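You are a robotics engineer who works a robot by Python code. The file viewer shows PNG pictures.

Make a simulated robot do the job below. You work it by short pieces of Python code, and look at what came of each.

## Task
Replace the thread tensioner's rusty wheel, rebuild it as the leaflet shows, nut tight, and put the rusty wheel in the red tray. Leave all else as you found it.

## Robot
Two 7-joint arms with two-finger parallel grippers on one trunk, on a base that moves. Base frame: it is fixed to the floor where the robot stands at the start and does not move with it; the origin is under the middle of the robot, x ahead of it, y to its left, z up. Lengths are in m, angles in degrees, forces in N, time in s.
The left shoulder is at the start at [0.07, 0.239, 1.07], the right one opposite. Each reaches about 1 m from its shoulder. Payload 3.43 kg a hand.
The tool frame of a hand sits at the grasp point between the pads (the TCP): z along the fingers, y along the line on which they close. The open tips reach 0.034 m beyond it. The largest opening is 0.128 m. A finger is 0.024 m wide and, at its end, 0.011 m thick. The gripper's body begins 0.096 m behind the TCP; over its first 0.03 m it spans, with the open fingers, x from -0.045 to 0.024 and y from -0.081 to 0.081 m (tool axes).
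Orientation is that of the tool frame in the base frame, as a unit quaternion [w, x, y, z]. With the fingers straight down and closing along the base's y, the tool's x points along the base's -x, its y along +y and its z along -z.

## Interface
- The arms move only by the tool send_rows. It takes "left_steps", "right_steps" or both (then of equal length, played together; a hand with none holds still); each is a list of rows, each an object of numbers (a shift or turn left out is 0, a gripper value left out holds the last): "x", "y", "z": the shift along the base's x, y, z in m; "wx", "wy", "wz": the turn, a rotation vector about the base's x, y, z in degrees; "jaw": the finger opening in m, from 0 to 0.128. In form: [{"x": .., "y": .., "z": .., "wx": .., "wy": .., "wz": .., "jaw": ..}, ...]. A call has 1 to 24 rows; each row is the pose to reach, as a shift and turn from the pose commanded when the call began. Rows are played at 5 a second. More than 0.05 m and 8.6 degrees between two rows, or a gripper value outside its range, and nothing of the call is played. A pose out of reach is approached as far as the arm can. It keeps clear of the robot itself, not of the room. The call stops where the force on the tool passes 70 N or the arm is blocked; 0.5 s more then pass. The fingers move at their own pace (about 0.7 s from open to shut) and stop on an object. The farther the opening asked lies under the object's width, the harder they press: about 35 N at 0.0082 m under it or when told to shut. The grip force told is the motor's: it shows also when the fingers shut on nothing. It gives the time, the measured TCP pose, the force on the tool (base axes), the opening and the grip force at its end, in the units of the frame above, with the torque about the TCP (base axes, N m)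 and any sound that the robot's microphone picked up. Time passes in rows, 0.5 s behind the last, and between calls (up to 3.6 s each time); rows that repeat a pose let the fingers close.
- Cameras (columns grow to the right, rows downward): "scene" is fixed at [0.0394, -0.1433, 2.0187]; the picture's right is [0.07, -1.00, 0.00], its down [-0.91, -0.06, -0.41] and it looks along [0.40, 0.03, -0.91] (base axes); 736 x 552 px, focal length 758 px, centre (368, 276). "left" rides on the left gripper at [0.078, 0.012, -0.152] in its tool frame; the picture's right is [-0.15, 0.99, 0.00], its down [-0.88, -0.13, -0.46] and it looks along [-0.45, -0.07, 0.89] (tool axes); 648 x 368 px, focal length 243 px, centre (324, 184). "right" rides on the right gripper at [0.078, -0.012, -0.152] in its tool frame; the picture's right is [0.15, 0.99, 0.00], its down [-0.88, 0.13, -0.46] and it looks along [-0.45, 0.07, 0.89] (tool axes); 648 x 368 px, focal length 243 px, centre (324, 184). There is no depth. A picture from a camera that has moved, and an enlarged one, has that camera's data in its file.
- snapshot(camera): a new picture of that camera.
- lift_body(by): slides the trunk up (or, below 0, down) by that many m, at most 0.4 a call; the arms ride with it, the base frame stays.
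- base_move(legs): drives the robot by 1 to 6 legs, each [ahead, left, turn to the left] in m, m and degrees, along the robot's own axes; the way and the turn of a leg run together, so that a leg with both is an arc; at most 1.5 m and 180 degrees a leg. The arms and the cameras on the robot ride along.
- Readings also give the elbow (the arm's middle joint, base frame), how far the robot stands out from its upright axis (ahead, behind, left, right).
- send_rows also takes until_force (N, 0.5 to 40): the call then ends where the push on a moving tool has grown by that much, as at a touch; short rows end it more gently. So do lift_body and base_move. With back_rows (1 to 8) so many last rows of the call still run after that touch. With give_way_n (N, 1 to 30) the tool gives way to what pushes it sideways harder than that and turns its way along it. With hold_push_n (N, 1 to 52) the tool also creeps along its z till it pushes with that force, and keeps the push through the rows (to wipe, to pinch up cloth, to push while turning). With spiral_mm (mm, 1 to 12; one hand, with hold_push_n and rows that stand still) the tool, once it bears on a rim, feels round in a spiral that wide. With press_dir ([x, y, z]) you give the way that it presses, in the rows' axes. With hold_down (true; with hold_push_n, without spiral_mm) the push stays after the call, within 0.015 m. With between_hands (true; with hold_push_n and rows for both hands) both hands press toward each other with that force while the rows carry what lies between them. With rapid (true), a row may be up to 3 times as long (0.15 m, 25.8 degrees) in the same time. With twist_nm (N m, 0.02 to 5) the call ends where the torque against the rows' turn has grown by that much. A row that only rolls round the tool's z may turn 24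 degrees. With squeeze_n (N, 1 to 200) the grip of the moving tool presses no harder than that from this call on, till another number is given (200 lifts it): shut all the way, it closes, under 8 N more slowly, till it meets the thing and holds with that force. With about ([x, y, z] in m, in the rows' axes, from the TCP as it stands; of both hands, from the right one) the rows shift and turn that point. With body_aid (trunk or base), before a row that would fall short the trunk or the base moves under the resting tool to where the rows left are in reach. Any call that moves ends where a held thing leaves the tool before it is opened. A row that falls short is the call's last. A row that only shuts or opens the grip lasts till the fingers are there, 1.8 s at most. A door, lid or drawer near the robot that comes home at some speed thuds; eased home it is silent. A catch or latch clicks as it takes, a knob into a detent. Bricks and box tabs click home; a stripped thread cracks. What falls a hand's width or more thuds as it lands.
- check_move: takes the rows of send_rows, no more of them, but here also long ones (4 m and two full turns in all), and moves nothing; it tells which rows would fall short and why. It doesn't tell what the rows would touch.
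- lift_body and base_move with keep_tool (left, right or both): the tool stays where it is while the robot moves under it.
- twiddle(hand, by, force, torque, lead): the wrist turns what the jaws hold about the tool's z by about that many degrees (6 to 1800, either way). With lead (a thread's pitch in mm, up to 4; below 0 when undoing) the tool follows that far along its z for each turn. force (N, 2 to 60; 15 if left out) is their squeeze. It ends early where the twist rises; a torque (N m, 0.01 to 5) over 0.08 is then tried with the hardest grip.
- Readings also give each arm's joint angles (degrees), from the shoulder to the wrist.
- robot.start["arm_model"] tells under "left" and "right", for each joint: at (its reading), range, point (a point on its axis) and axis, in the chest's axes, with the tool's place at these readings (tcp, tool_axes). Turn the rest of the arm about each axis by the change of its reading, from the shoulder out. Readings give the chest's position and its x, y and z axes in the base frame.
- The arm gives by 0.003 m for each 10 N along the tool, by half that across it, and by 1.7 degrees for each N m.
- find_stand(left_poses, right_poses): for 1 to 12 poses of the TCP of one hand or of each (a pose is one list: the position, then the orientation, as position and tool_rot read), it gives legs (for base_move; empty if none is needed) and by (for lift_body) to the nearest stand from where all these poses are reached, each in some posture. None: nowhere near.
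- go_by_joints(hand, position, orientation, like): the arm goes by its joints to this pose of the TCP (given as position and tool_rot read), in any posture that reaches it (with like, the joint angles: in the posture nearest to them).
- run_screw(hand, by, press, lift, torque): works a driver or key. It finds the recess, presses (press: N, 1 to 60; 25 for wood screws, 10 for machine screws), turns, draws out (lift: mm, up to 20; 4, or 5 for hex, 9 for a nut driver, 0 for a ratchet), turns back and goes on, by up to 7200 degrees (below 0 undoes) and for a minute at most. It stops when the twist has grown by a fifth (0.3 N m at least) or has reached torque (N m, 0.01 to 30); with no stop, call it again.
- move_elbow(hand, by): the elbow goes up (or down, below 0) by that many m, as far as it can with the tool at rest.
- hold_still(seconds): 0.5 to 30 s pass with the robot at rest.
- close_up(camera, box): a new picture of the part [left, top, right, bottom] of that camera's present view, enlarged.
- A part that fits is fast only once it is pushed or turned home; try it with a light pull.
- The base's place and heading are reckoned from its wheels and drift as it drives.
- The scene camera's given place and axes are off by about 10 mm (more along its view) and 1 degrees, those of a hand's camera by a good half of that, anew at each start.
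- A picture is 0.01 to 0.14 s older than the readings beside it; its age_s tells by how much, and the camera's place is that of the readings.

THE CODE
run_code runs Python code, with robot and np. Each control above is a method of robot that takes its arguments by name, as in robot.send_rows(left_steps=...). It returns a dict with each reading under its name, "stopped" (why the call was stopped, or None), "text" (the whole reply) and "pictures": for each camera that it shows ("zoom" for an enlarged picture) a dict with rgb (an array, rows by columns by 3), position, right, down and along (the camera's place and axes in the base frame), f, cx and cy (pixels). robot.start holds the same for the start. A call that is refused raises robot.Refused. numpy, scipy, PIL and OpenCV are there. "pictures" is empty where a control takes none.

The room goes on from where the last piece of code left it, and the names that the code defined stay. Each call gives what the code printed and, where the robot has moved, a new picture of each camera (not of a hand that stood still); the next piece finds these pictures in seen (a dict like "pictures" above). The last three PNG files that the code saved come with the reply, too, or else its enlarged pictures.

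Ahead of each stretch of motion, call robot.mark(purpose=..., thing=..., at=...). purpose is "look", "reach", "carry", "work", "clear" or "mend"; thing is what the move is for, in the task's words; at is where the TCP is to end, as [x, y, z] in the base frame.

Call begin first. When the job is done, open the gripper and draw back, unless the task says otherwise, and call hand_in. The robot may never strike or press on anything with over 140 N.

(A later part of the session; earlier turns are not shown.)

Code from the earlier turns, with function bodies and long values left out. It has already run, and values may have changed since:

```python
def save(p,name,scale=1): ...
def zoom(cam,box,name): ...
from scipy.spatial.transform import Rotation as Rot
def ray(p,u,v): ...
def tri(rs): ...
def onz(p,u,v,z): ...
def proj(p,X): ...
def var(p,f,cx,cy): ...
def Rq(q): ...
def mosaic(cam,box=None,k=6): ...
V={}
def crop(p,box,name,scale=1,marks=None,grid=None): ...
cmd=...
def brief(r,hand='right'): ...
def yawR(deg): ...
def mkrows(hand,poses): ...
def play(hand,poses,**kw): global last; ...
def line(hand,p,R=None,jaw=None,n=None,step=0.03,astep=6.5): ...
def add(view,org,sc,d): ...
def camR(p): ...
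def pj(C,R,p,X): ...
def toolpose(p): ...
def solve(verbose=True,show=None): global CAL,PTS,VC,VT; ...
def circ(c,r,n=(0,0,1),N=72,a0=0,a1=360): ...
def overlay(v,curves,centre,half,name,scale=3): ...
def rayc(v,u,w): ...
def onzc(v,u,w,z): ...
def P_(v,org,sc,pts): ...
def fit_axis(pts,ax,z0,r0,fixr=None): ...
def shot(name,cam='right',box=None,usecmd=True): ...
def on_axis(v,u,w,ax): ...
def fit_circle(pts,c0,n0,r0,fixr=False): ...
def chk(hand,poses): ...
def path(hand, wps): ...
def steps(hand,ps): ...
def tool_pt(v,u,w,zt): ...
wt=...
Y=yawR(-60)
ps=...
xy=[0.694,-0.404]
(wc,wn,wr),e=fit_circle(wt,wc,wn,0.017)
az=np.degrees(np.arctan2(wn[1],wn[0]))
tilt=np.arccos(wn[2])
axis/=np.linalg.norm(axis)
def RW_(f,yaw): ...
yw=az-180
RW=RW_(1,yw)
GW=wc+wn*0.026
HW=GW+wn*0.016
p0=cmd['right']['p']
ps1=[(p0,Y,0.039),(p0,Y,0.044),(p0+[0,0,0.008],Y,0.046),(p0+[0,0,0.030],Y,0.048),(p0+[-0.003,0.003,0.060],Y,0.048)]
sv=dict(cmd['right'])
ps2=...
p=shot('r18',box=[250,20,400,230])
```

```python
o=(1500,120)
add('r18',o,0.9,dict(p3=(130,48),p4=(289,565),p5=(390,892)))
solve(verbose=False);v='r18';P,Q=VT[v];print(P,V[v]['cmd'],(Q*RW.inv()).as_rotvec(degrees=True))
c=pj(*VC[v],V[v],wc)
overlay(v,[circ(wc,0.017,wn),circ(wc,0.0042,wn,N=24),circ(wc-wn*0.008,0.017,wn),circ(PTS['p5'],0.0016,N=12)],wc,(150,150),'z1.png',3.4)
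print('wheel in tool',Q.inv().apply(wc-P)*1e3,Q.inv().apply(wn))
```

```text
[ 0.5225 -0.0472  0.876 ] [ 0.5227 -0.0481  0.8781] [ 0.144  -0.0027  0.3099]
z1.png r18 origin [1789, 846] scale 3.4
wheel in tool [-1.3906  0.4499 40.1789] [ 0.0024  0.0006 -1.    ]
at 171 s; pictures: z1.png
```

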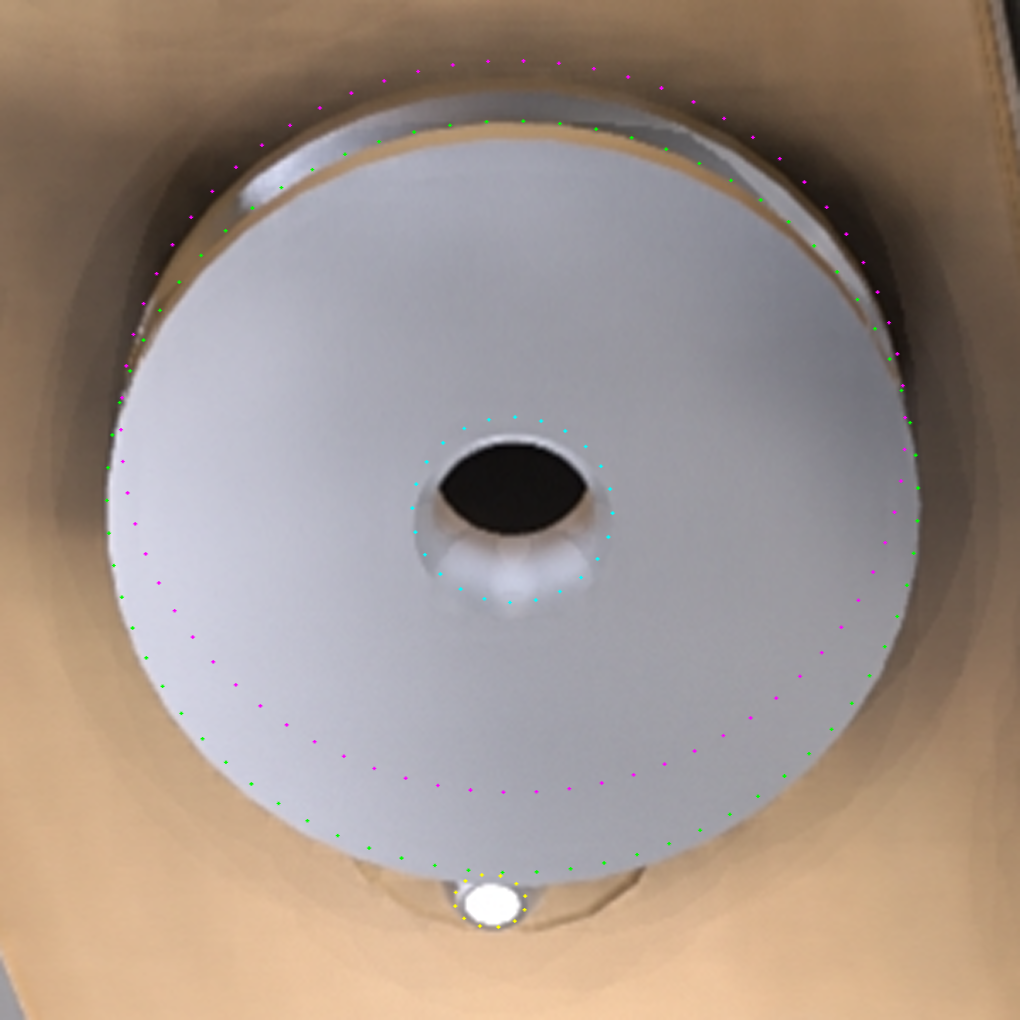

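```python
wt2=[p for p in wt if p[0] in('r6','r10')]+P_('r18',(1789,846),3.4,[(107,510),(140,365),(250,225),(380,158),(513,138),(650,160),(780,232),(880,355),(920,510),(885,660),(790,780),(660,862),(400,870),(250,795),(145,665)])
for pts in (wt2,wt2+[p for p in wt if p[0] in('r1','r5')]):
    (c_,n_,r_),e=fit_circle(pts,wc,wn,0.017);print(c_,n_,r_,e,np.degrees(np.arccos(n_[2])),np.degrees(np.arctan2(n_[1],n_[0])))
hs=P_('r6',(500,620),2,[(526,412)])+P_('r10',(900,640),2,[(621,495)])+P_('r1',(2500,760),2,[(627,457)])+P_('r5',(2250,1130),1.8,[(414,529)])+P_('r18',(1789,846),3.4,[(513,526)])+P_('r2',(2550,560),2,[(535,744)])
print(tri([rayc(*h) for h in hs]))
(c_,n_,r_),e=fit_circle(wt2,wc,wn,0.017)
for v,n in (('r1','z1.png'),('r5','z2.png'),('r10','z3.png')):
    overlay(v,[circ(c_,0.017,n_),circ(c_,0.0042,n_,N=24),circ(c_-n_*0.008,0.017,n_)],c_,(150,130),n,2.8)
```

```text
[ 0.5184 -0.0589  0.838 ] [0.1036 0.2252 0.9688] 0.017033318878823152 0.13844302448621318 14.35105614689445 65.28092507913044
[ 0.5184 -0.0586  0.8384] [0.1001 0.2519 0.9626] 0.016912994455273694 0.19412279355986276 15.724813280792379 68.33375063447805
(array([ 0.5184, -0.0588,  0.8383]), [np.float64(0.00017223914581990802), np.float64(6.225138854016484e-05), np.float64(0.00012192641670022631), np.float64(3.509687535495818e-05), np.float64(0.0001294647725482377), np.float64(5.887256184638712e-05)])
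z1.png r1 origin [2661, 857] scale 2.8
z2.png r5 origin [2329, 1292] scale 2.8
z3.png r10 origin [1060, 757] scale 2.8
at 171 s; pictures: z1.png, z2.png, z3.png
```

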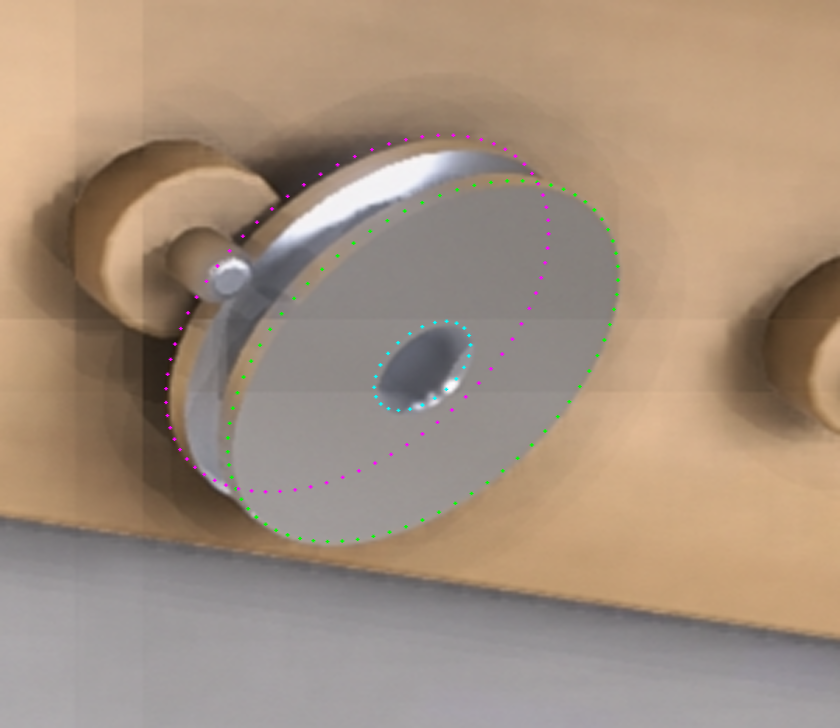

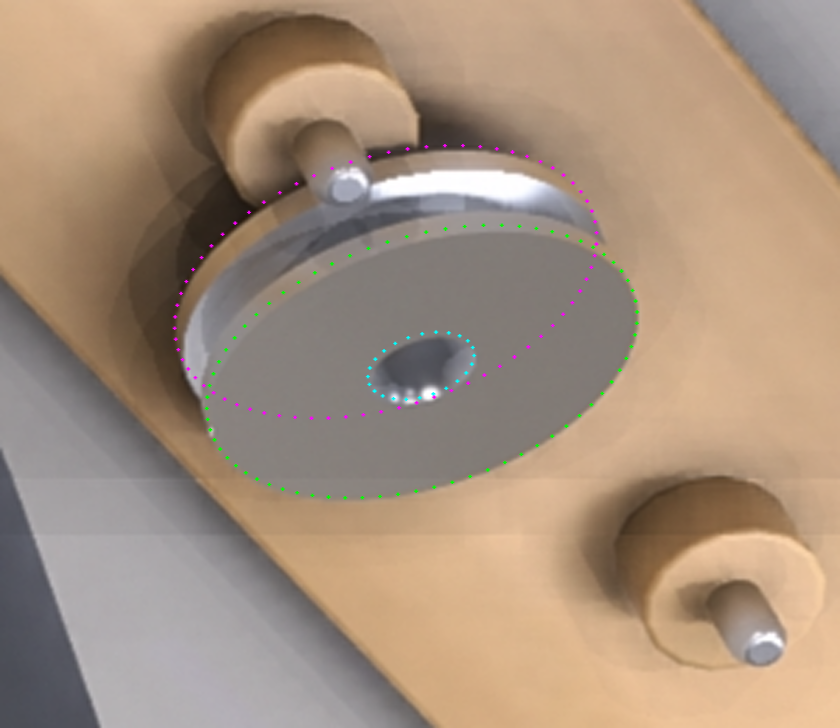

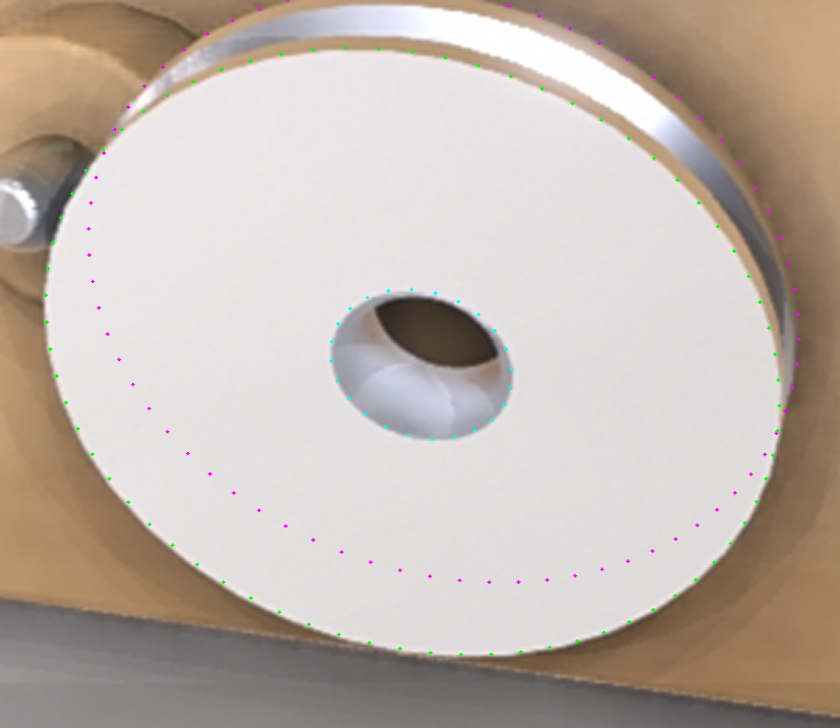

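```python
wc=np.array([0.5184,-0.0588,0.8383])
P,Q=VT['r18'];d=(wc+wn*0.0258)-P;print(d*1e3)
G=cmd['right']['p']+d
ps=line('right',G,RW,0.042,n=5)+[(G,RW,0.0)]
r=play('right',ps,squeeze_n=15)
p=shot('r19',box=[250,20,400,230])
crop(p,[1500,120,2400,1380],'z1.png',0.9)
crop(p,[1750,850,2130,1230],'z2.png',2.8)
```

```text
[ -1.5488  -5.1207 -12.8138]
t 173.8 stopped None p [0.5198, -0.0512, 0.8647] q [0.076, 0.818, 0.559, -0.114] F [0.2, 1.4, 1.6] T [0.03, -0.03, -0.01] w 0.0309 gf 12.8 J [103.3, 15.5, -100.7, 103.1, -74.5, 95.2, 16.5]
at 174 s; pictures: scene, right, z1.png, z2.png
```

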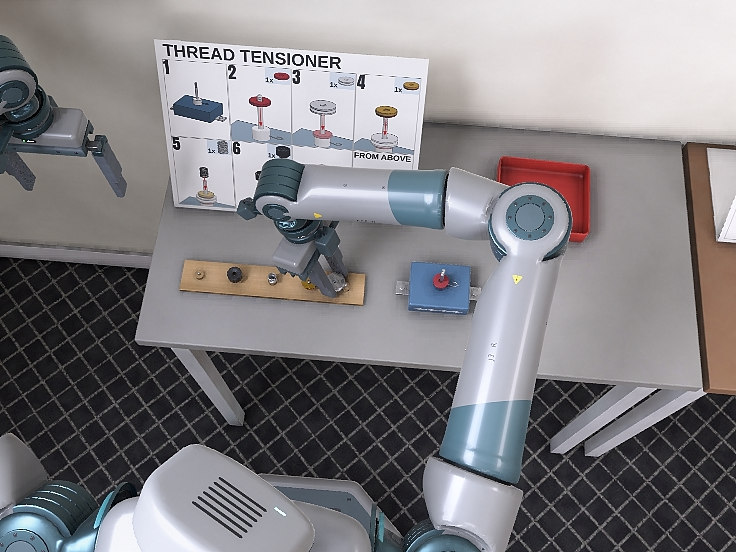

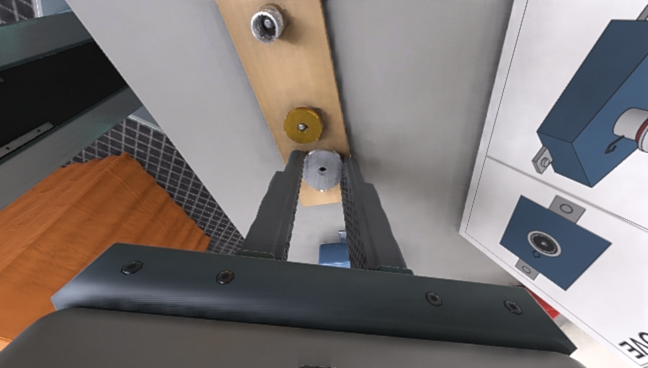

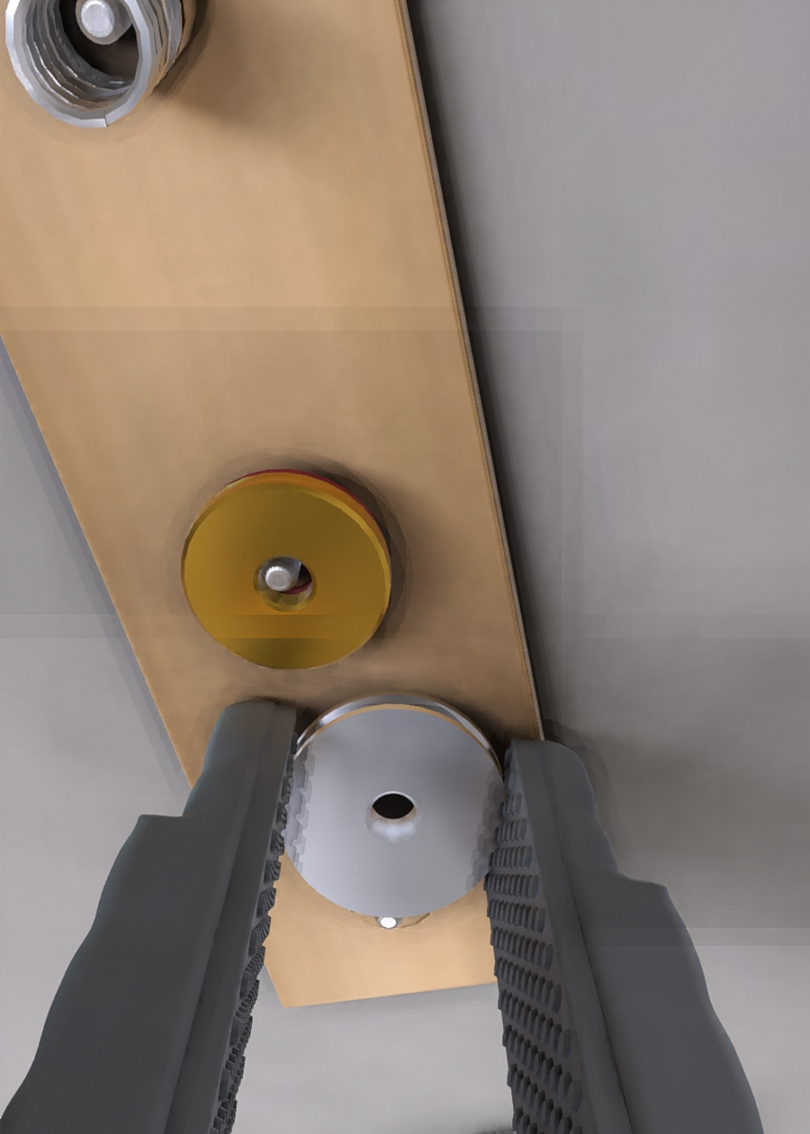

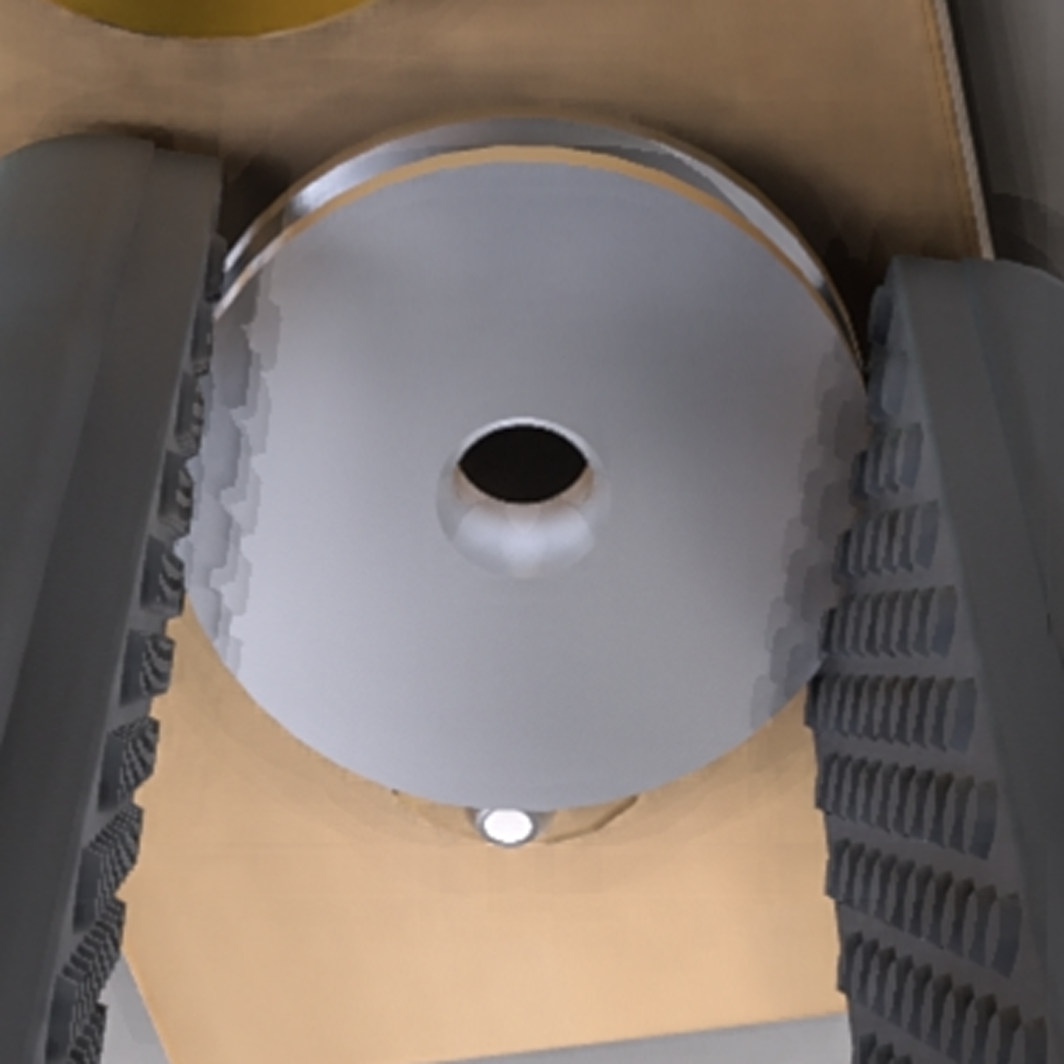

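```python
add('r19',(1500,120),0.9,dict(p3=(96,19),p4=(279,576)));add('r19',(1750,850),2.8,dict(p5=(508,826)))
solve(verbose=False);P,Q=VT['r19'];print(P,cmd['right']['p'],'wheel in tool',Q.inv().apply(wc-P)*1e3)
cmd['right']['p']=cmd['right']['p']+[0,0,-0.0015]
p0=cmd['right']['p']
robot.mark(purpose='carry',thing='new wheel',at=[0.5221,-0.2347,0.900])
ps=path('right',[(3,p0+wn*0.018,RW,None),(7,[0.524,-0.075,0.935],RW_(0.6,-98),None),(11,[0.5225,-0.175,0.966],RW_(0.15,-73),None),(15,[0.5222,-0.2330,0.962],Y,None),(17,[0.5222,-0.2347,0.951],Y,None)]);steps('right',ps)
r=play('right',ps)
p=shot('r20',box=[250,70,400,230])
crop(p,[1500,450,2400,1380],'z1.png',1.2)
crop(p,[1750,780,2130,1200],'z2.png',2.6)
```

```text
[ 0.5213 -0.0519  0.8639] [ 0.5211 -0.0532  0.8652] wheel in tool [-0.305  -0.0697 26.7163]
max step 0.030924999252901566 7.27686943297073
t 178.3 stopped None p [0.5215, -0.2347, 0.9516] q [-0.001, 0.499, 0.867, 0.0] F [-1.1, 0.2, 0.6] T [-0.03, -0.03, -0.02] w 0.0309 gf 12.2 J [103.9, 47.8, -85.9, 116.0, -75.3, 98.5, -50.4]
at 178 s; pictures: scene, right, z1.png, z2.png
```

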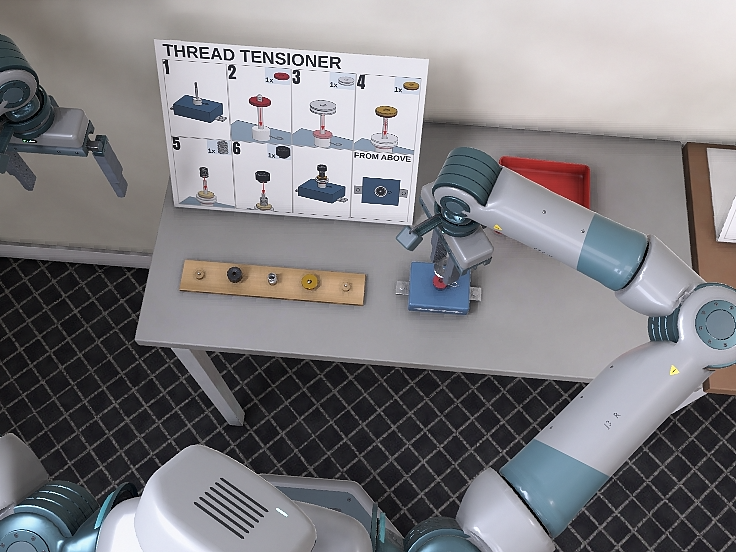

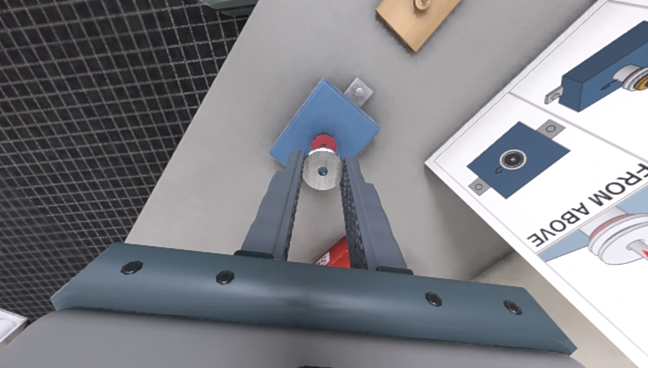

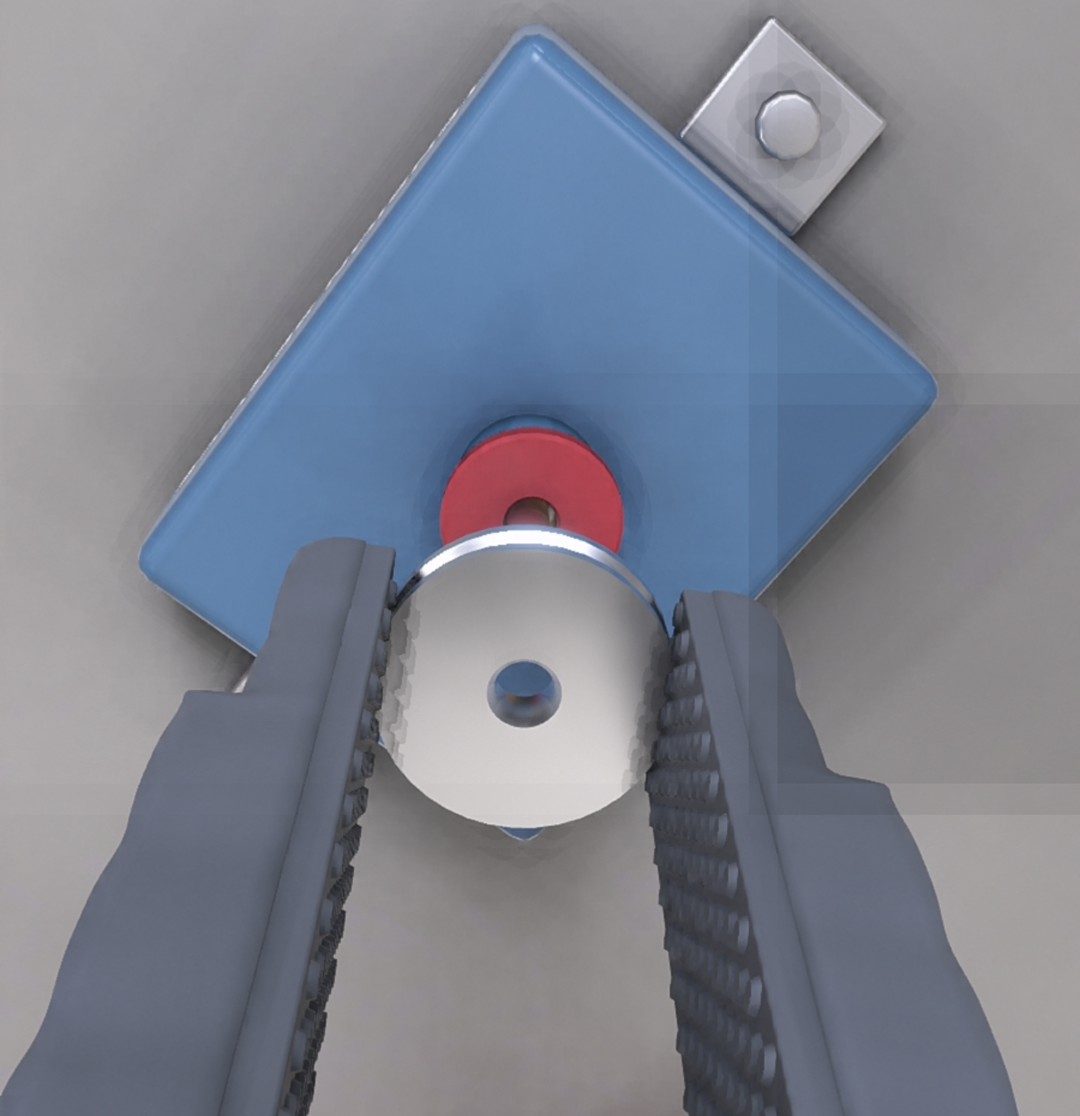

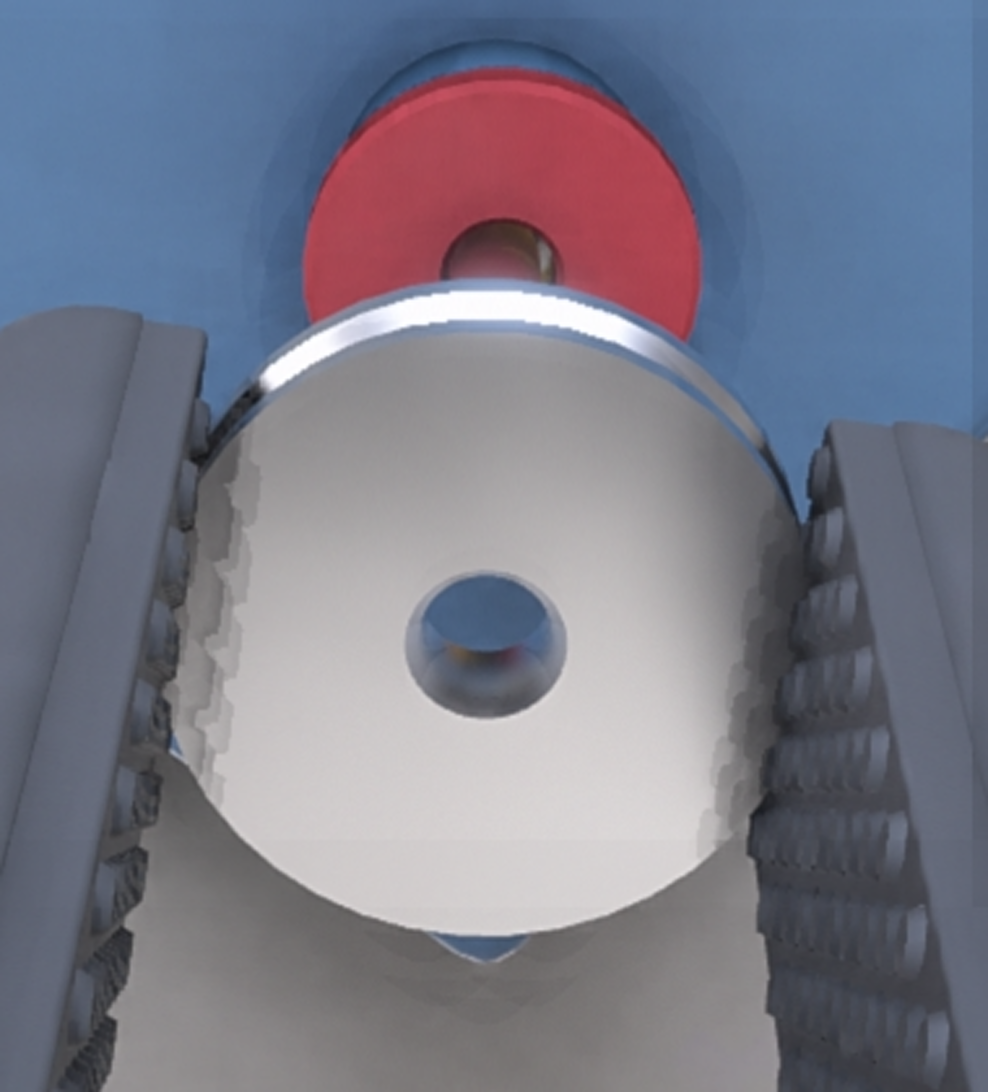

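```python
o=(1500,450)
add('r16',o,1.2,dict(kR=(996,456),kB=(522,957),kL=(81,650)))
add('r17',o,1.2,dict(kR=(961,431),kB=(522,904),kL=(108,610)))
add('r20',o,1.2,dict(kR=(938,389),kB=(523,841),kL=(138,562),bL=(789,126),tLn=(772,18),tLf=(887,123)))
for k,z in (('kR',(0.56,-0.185,0.846)),('kB',(0.56,-0.285,0.846)),('kL',(0.484,-0.285,0.846))): PTS[k]=np.array(z)
solve(verbose=False);ax=(PTS['bR']+PTS['bL'])[:2]/2;print(PTS['kR'],PTS['kB'],PTS['kL'])
v='r20';P,Q=VT[v];print(P,V[v]['cmd'],(Q*Y.inv()).as_rotvec(degrees=True))
wtl=tool_pt(v,1936.9,1027.7,0.0267);print(wtl*1e3)
wb=P+Q.apply(wtl+[0,0,0.0075]);print('wheel bottom',wb,'post',PTS['post'],(PTS['post']-wb)*1e3)
overlay(v,[circ([*ax,0.8481],0.0107),circ([*ax,0.866],0.013),circ([*ax,0.866],0.003,N=24),P+Q.apply(circ(wtl,0.017))],[*ax,0.895],(160,200),'z1.png',2.6)
```

```text
[ 0.5582 -0.1858  0.8527] [ 0.559  -0.2827  0.8488] [ 0.4825 -0.2821  0.8471]
[ 0.5219 -0.2348  0.9511] [ 0.5222 -0.2347  0.951 ] [0.0493 0.0982 0.0554]
[-0.3702 -0.0281 26.7   ]
wheel bottom [ 0.522  -0.2351  0.9169] post [ 0.5219 -0.2347  0.9091] [-0.032   0.3952 -7.8289]
z1.png r20 origin [1780, 747] scale 2.6
at 178 s; pictures: z1.png
```

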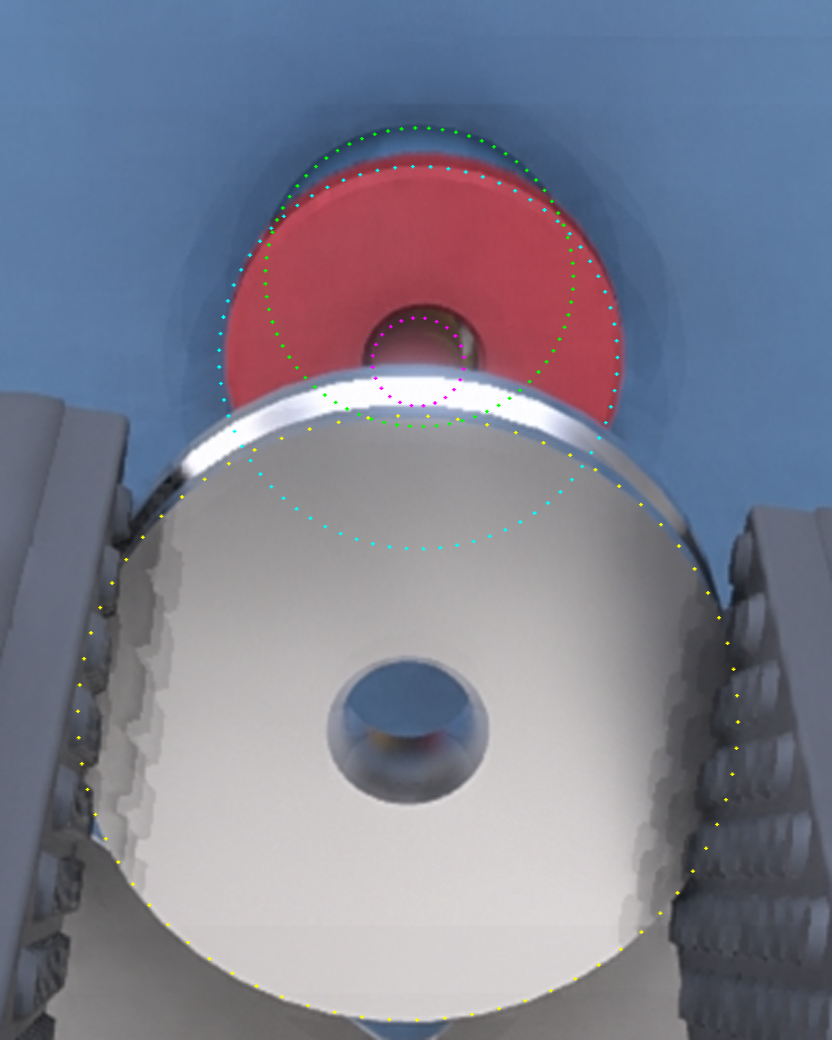

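```python
xy=np.array([0.5222,-0.2344])
ps=[([*xy,z],Y,None) for z in (0.947,0.943,0.939,0.934,0.929,0.924,0.919,0.914,0.909,0.905,0.902,0.9005,0.8995,0.899)]
r=play('right',ps,until_force=3.0)
p=shot('r21',box=[250,70,400,230],usecmd=r['stopped'] is None)
crop(p,[1500,450,2400,1380],'z1.png',1.2);print(toolpose(p)[0])
```

```text
t 180.8 stopped stopped in row 10 (right hand): the force on the tool changed by as much as was asked; the commanded pose now lies on the row's line, as far along as the tool got p [0.5213, -0.2341, 0.9153] q [-0.001, 0.499, 0.867, 0.0] F [-0.6, -0.6, -0.7] T [0.0, -0.01, -0.02] w 0.0309 gf 12.3 J [101.4, 48.3, -88.3, 117.6, -78.6, 95.4, -50.1]
[ 0.5235 -0.2335  0.9161]
at 181 s; pictures: scene, right, z1.png
```

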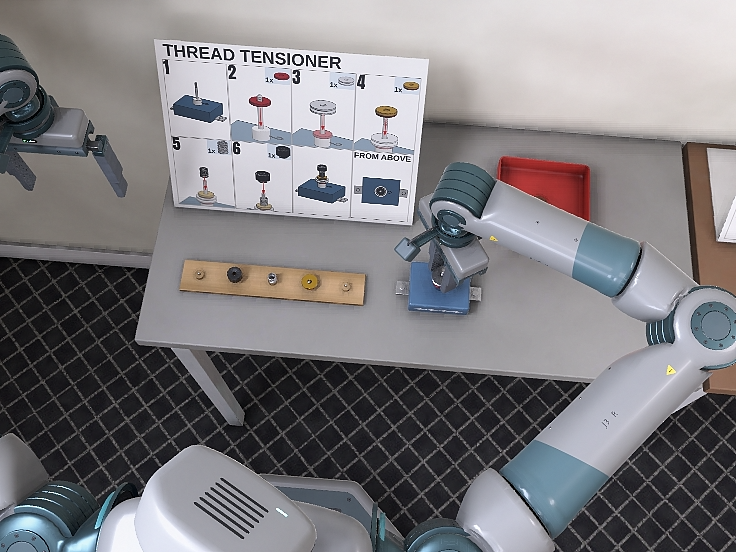

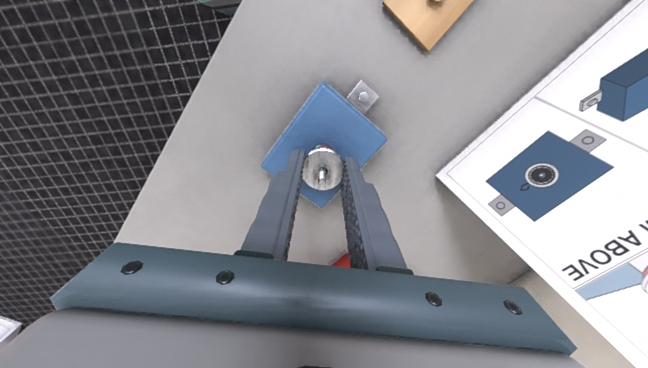

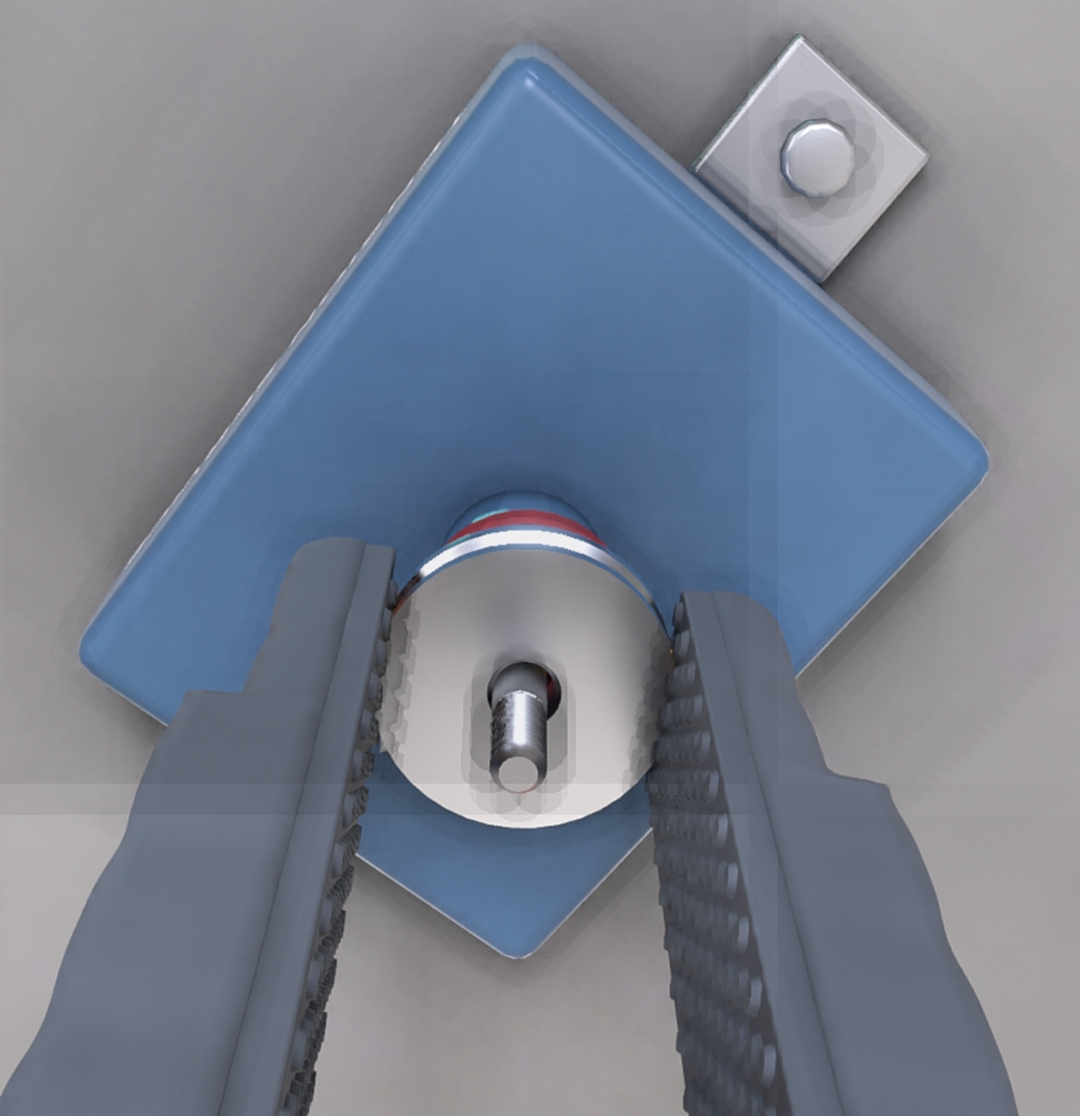

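```python
add('r21',(1500,450),1.2,dict(kR=(989,461),kB=(519,959),kL=(79,653),bL=(818,158),tLn=(799,35),tLf=(929,157),post=(518,774)))
solve(verbose=False);ax=(PTS['bR']+PTS['bL'])[:2]/2
v='r21';P,Q=VT[v];print(P,(Q*Y.inv()).as_rotvec(degrees=True))
wtl=tool_pt(v,1500+524.5/1.2,450+694/1.2,0.0267);wm=P+Q.apply(wtl+[0,0,0.004]);print(wtl*1e3,wm,(ax-wm[:2])*1e3)
```

```text
[ 0.5223 -0.2343  0.9153] [0.0783 0.0643 0.0642]
[-0.4599  0.0126 26.7   ] [ 0.5225 -0.2346  0.8846] [-0.4882 -0.0903]
at 181 s; pictures: none, as the robot has not moved
```

```python
cmd['right'].update(p=np.array([0.5222,-0.2344,0.9152]),R=Y)
xy=np.array([0.5216,-0.2346])
ps=[([*xy,z],Y,None) for z in (0.913,0.909,0.905,0.9025,0.901,0.900,0.899)]
r=play('right',ps,until_force=4.0)
p=shot('r22',box=[250,70,400,230],usecmd=r['stopped'] is None)
crop(p,[1500,450,2400,1380],'z1.png',1.2);print(toolpose(p)[0])
```

```text
t 182.4 stopped None p [0.5206, -0.2346, 0.9015] q [0.0, 0.499, 0.867, 0.001] F [0.6, -0.3, 3.2] T [0.01, -0.03, -0.01] w 0.0309 gf 12.4 J [100.0, 48.6, -88.7, 118.4, -80.2, 94.4, -49.8]
[ 0.5217 -0.2342  0.9006]
at 182 s; pictures: scene, right, z1.png
```

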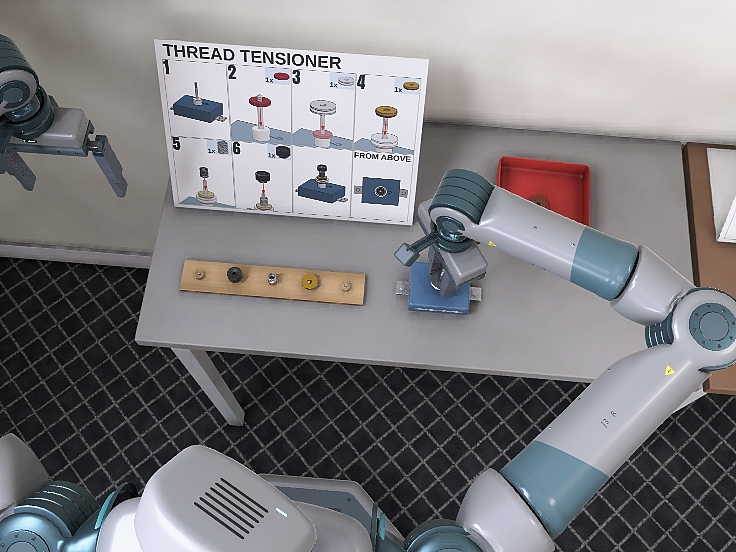

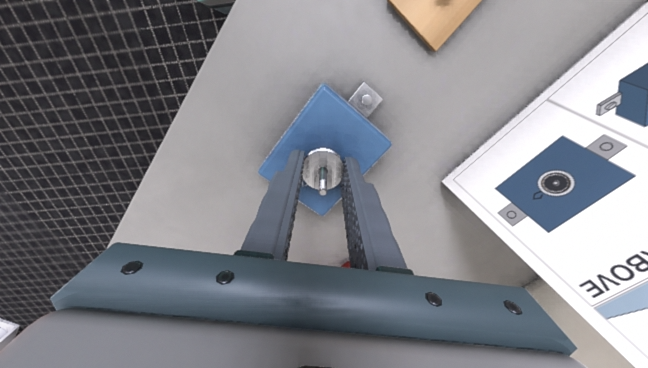

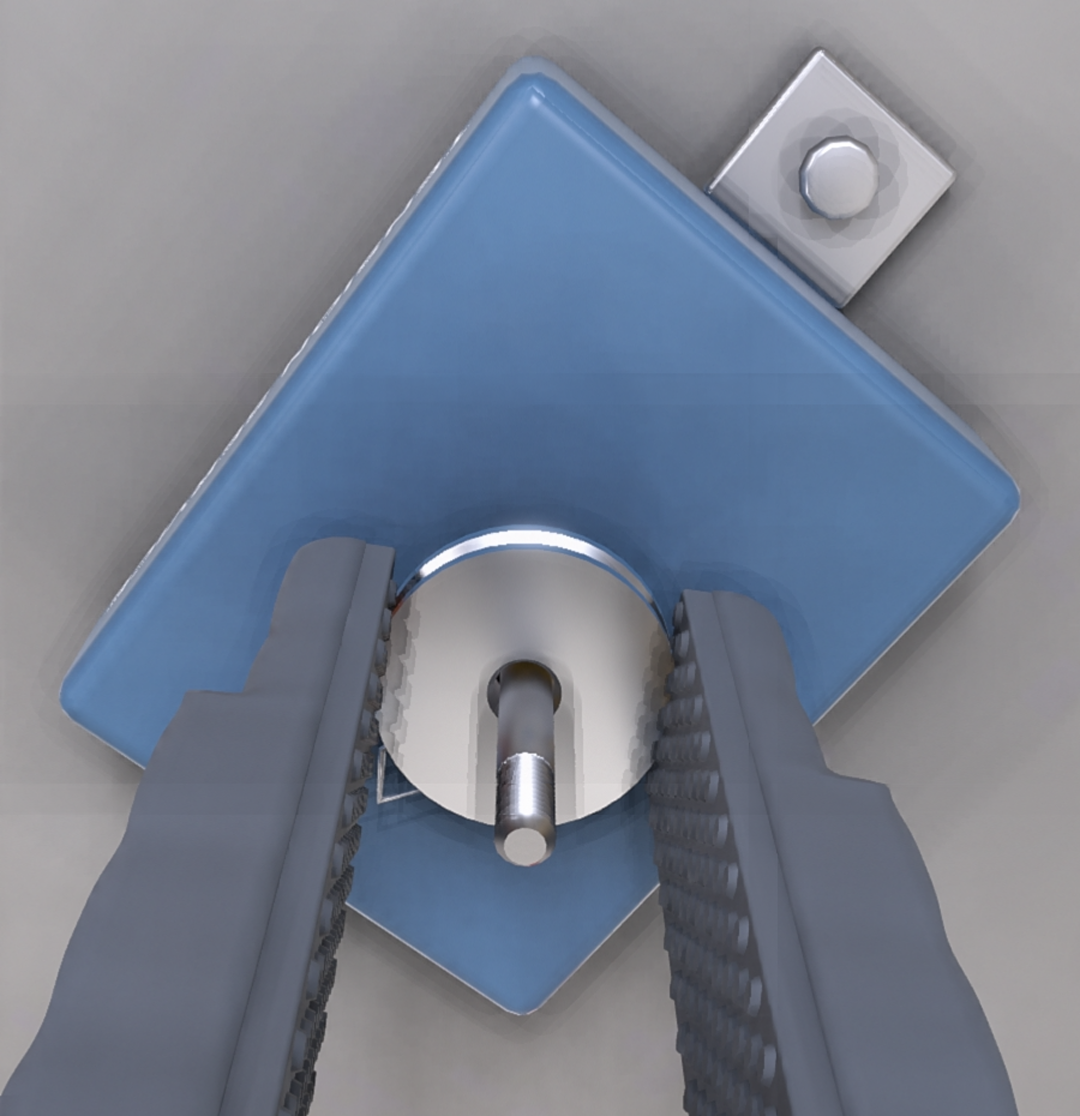

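```python
add('r22',(1500,450),1.2,dict(kR=(1020,499),kB=(523,1015),kL=(60,698),bL=(840,178),tLn=(820,49),tLf=(956,177),post=(525,846),h0=(378,802),hn=(383,748)))
solve(verbose=False);ax=(PTS['bR']+PTS['bL'])[:2]/2;print(VT['r22'][0],cmd['right']['p'])
bc=onzc('r19',1500+285/0.9,120+583/0.9,0.839);print('brass',bc,onzc('r18',1500+296/0.9,120+570/0.9,0.839))
cmd['right']['jaw']=0.031
p0=cmd['right']['p']
robot.mark(purpose='clear',thing='new wheel',at=[0.522,-0.235,0.955])
r=play('right',[(p0+[0,0,0.0005],Y,0.038),(p0+[0,0,0.001],Y,0.043),(p0+[0,0,0.008],Y,0.044),(p0+[0,0,0.028],Y,0.044),(p0+[0,0,0.052],Y,0.044)])
G=np.array([bc[0],bc[1]-0.0004,0.867])
robot.mark(purpose='reach',thing='brass disc',at=[float(x) for x in G])
ps=path('right',[(2,[0.521,-0.21,0.962],Y,0.042),(6,[0.516,-0.075,0.935],Y,0.040),(9,G+[0,-0.002,0.030],Y,0.039),(12,G+[0,0,0.004],Y,0.038),(14,G,Y,0.034)])+[(G,Y,0.0)];steps('right',ps)
r=play('right',ps,squeeze_n=12)
p=shot('r23',box=[270,90,400,205])
crop(p,[1700,560,2400,1230],'z3.png',1.4);print(toolpose(p)[0])
```

```text
[ 0.5213 -0.2343  0.9013] [ 0.5216 -0.2346  0.899 ]
brass [ 0.514  -0.0177  0.839 ] [ 0.5139 -0.0178  0.839 ]
t 184.3 stopped None p [0.5214, -0.2344, 0.9509] q [-0.001, 0.499, 0.867, -0.001] F [-0.1, 0.7, 0.0] T [0.06, 0.01, -0.01] w 0.0442 gf 0.0 J [103.9, 47.7, -85.8, 115.9, -75.2, 98.7, -50.4]
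max step 0.04056472183236917 0.0
t 189.0 stopped None p [0.5139, -0.0171, 0.8687] q [-0.003, 0.5, 0.866, -0.001] F [-0.9, 1.5, 1.4] T [0.04, 0.0, -0.02] w 0.0262 gf 10.1 J [97.7, 20.0, -90.9, 110.4, -82.5, 89.0, -29.7]
[ 0.516  -0.0177  0.8662]
at 189 s; pictures: scene, right, z3.png
```

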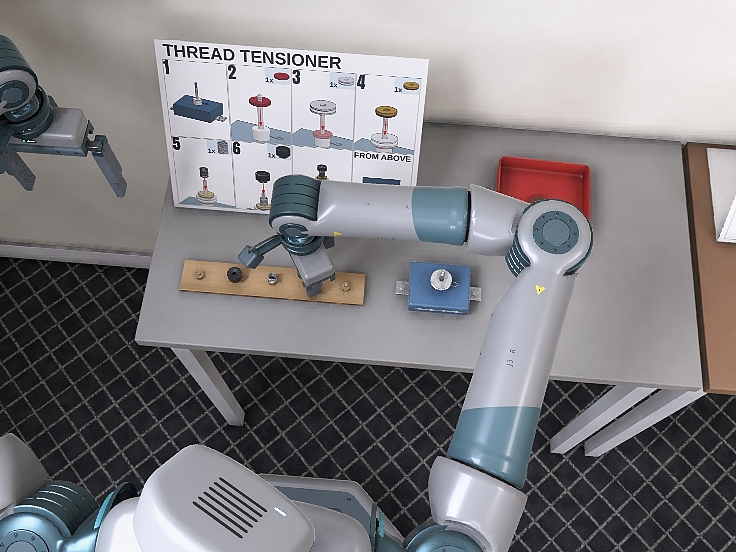

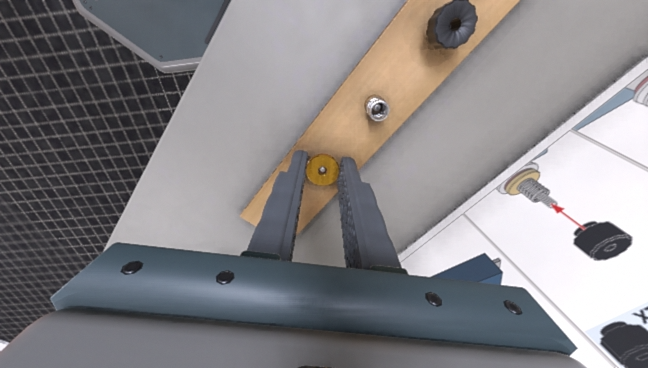

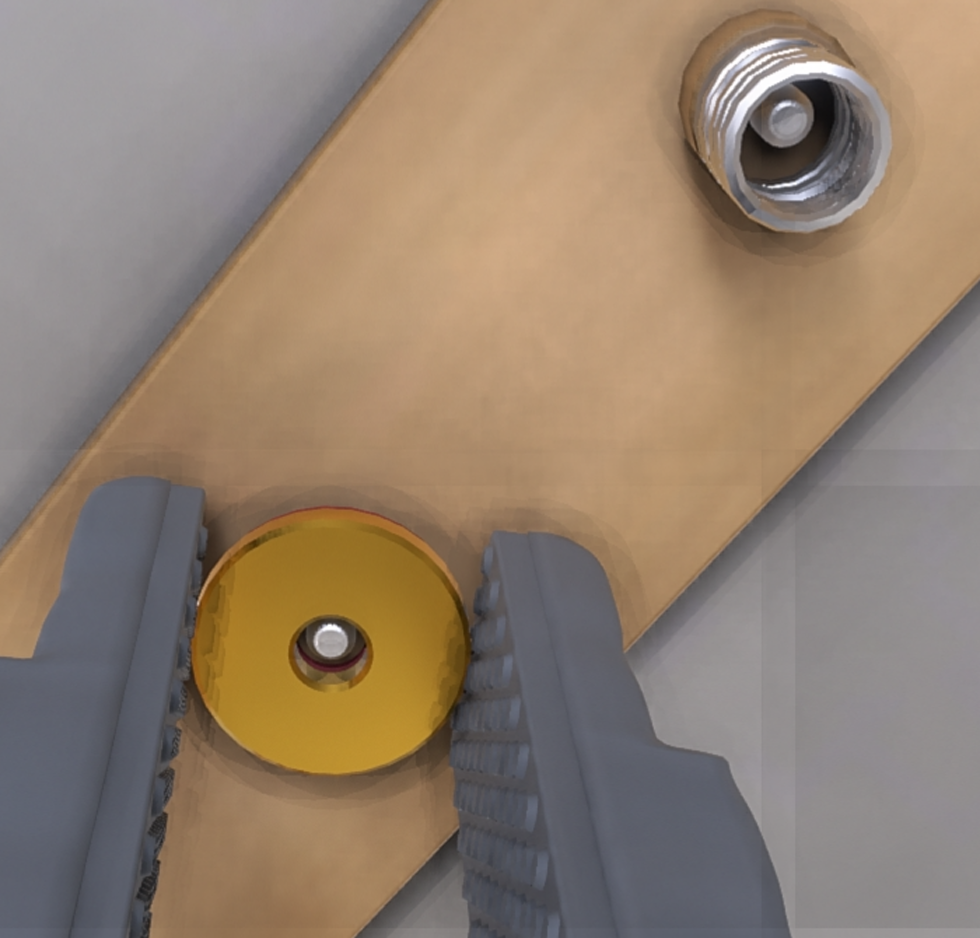

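```python
add('r23',(1700,560),1.4,dict(p3=(788,120),p4=(330,641)))
solve(verbose=False);P,Q=VT['r23'];print(P,cmd['right']['p']);zb=Q.inv().apply(np.array([0.514,-0.017,0.839])-P)[2];print(zb)
p0=cmd['right']['p']
robot.mark(purpose='carry',thing='brass disc',at=[0.5221,-0.2347,0.909])
ps=path('right',[(3,p0+[0,0,0.018],Y,None),(6,[0.516,-0.06,0.93],Y,None),(10,[0.521,-0.185,0.966],Y,None),(13,[0.5220,-0.2330,0.962],Y,None),(15,[0.5220,-0.2344,0.952],Y,None)]);steps('right',ps)
r=play('right',ps)
p=shot('r24',box=[250,70,400,230])
crop(p,[1500,450,2400,1380],'z1.png',1.2)
crop(p,[1750,780,2130,1200],'z2.png',2.6)
```

```text
[ 0.5142 -0.0173  0.8668] [ 0.514  -0.0181  0.867 ]
0.02778717011971977
max step 0.03717872813372943 0.0
t 192.5 stopped None p [0.5205, -0.2346, 0.9531] q [-0.003, 0.5, 0.866, -0.001] F [0.5, -0.9, -0.2] T [0.0, -0.01, 0.0] w 0.0262 gf 9.4 J [104.6, 47.7, -86.5, 115.7, -74.7, 98.5, -50.6]
at 192 s; pictures: scene, right, z1.png, z2.png
```

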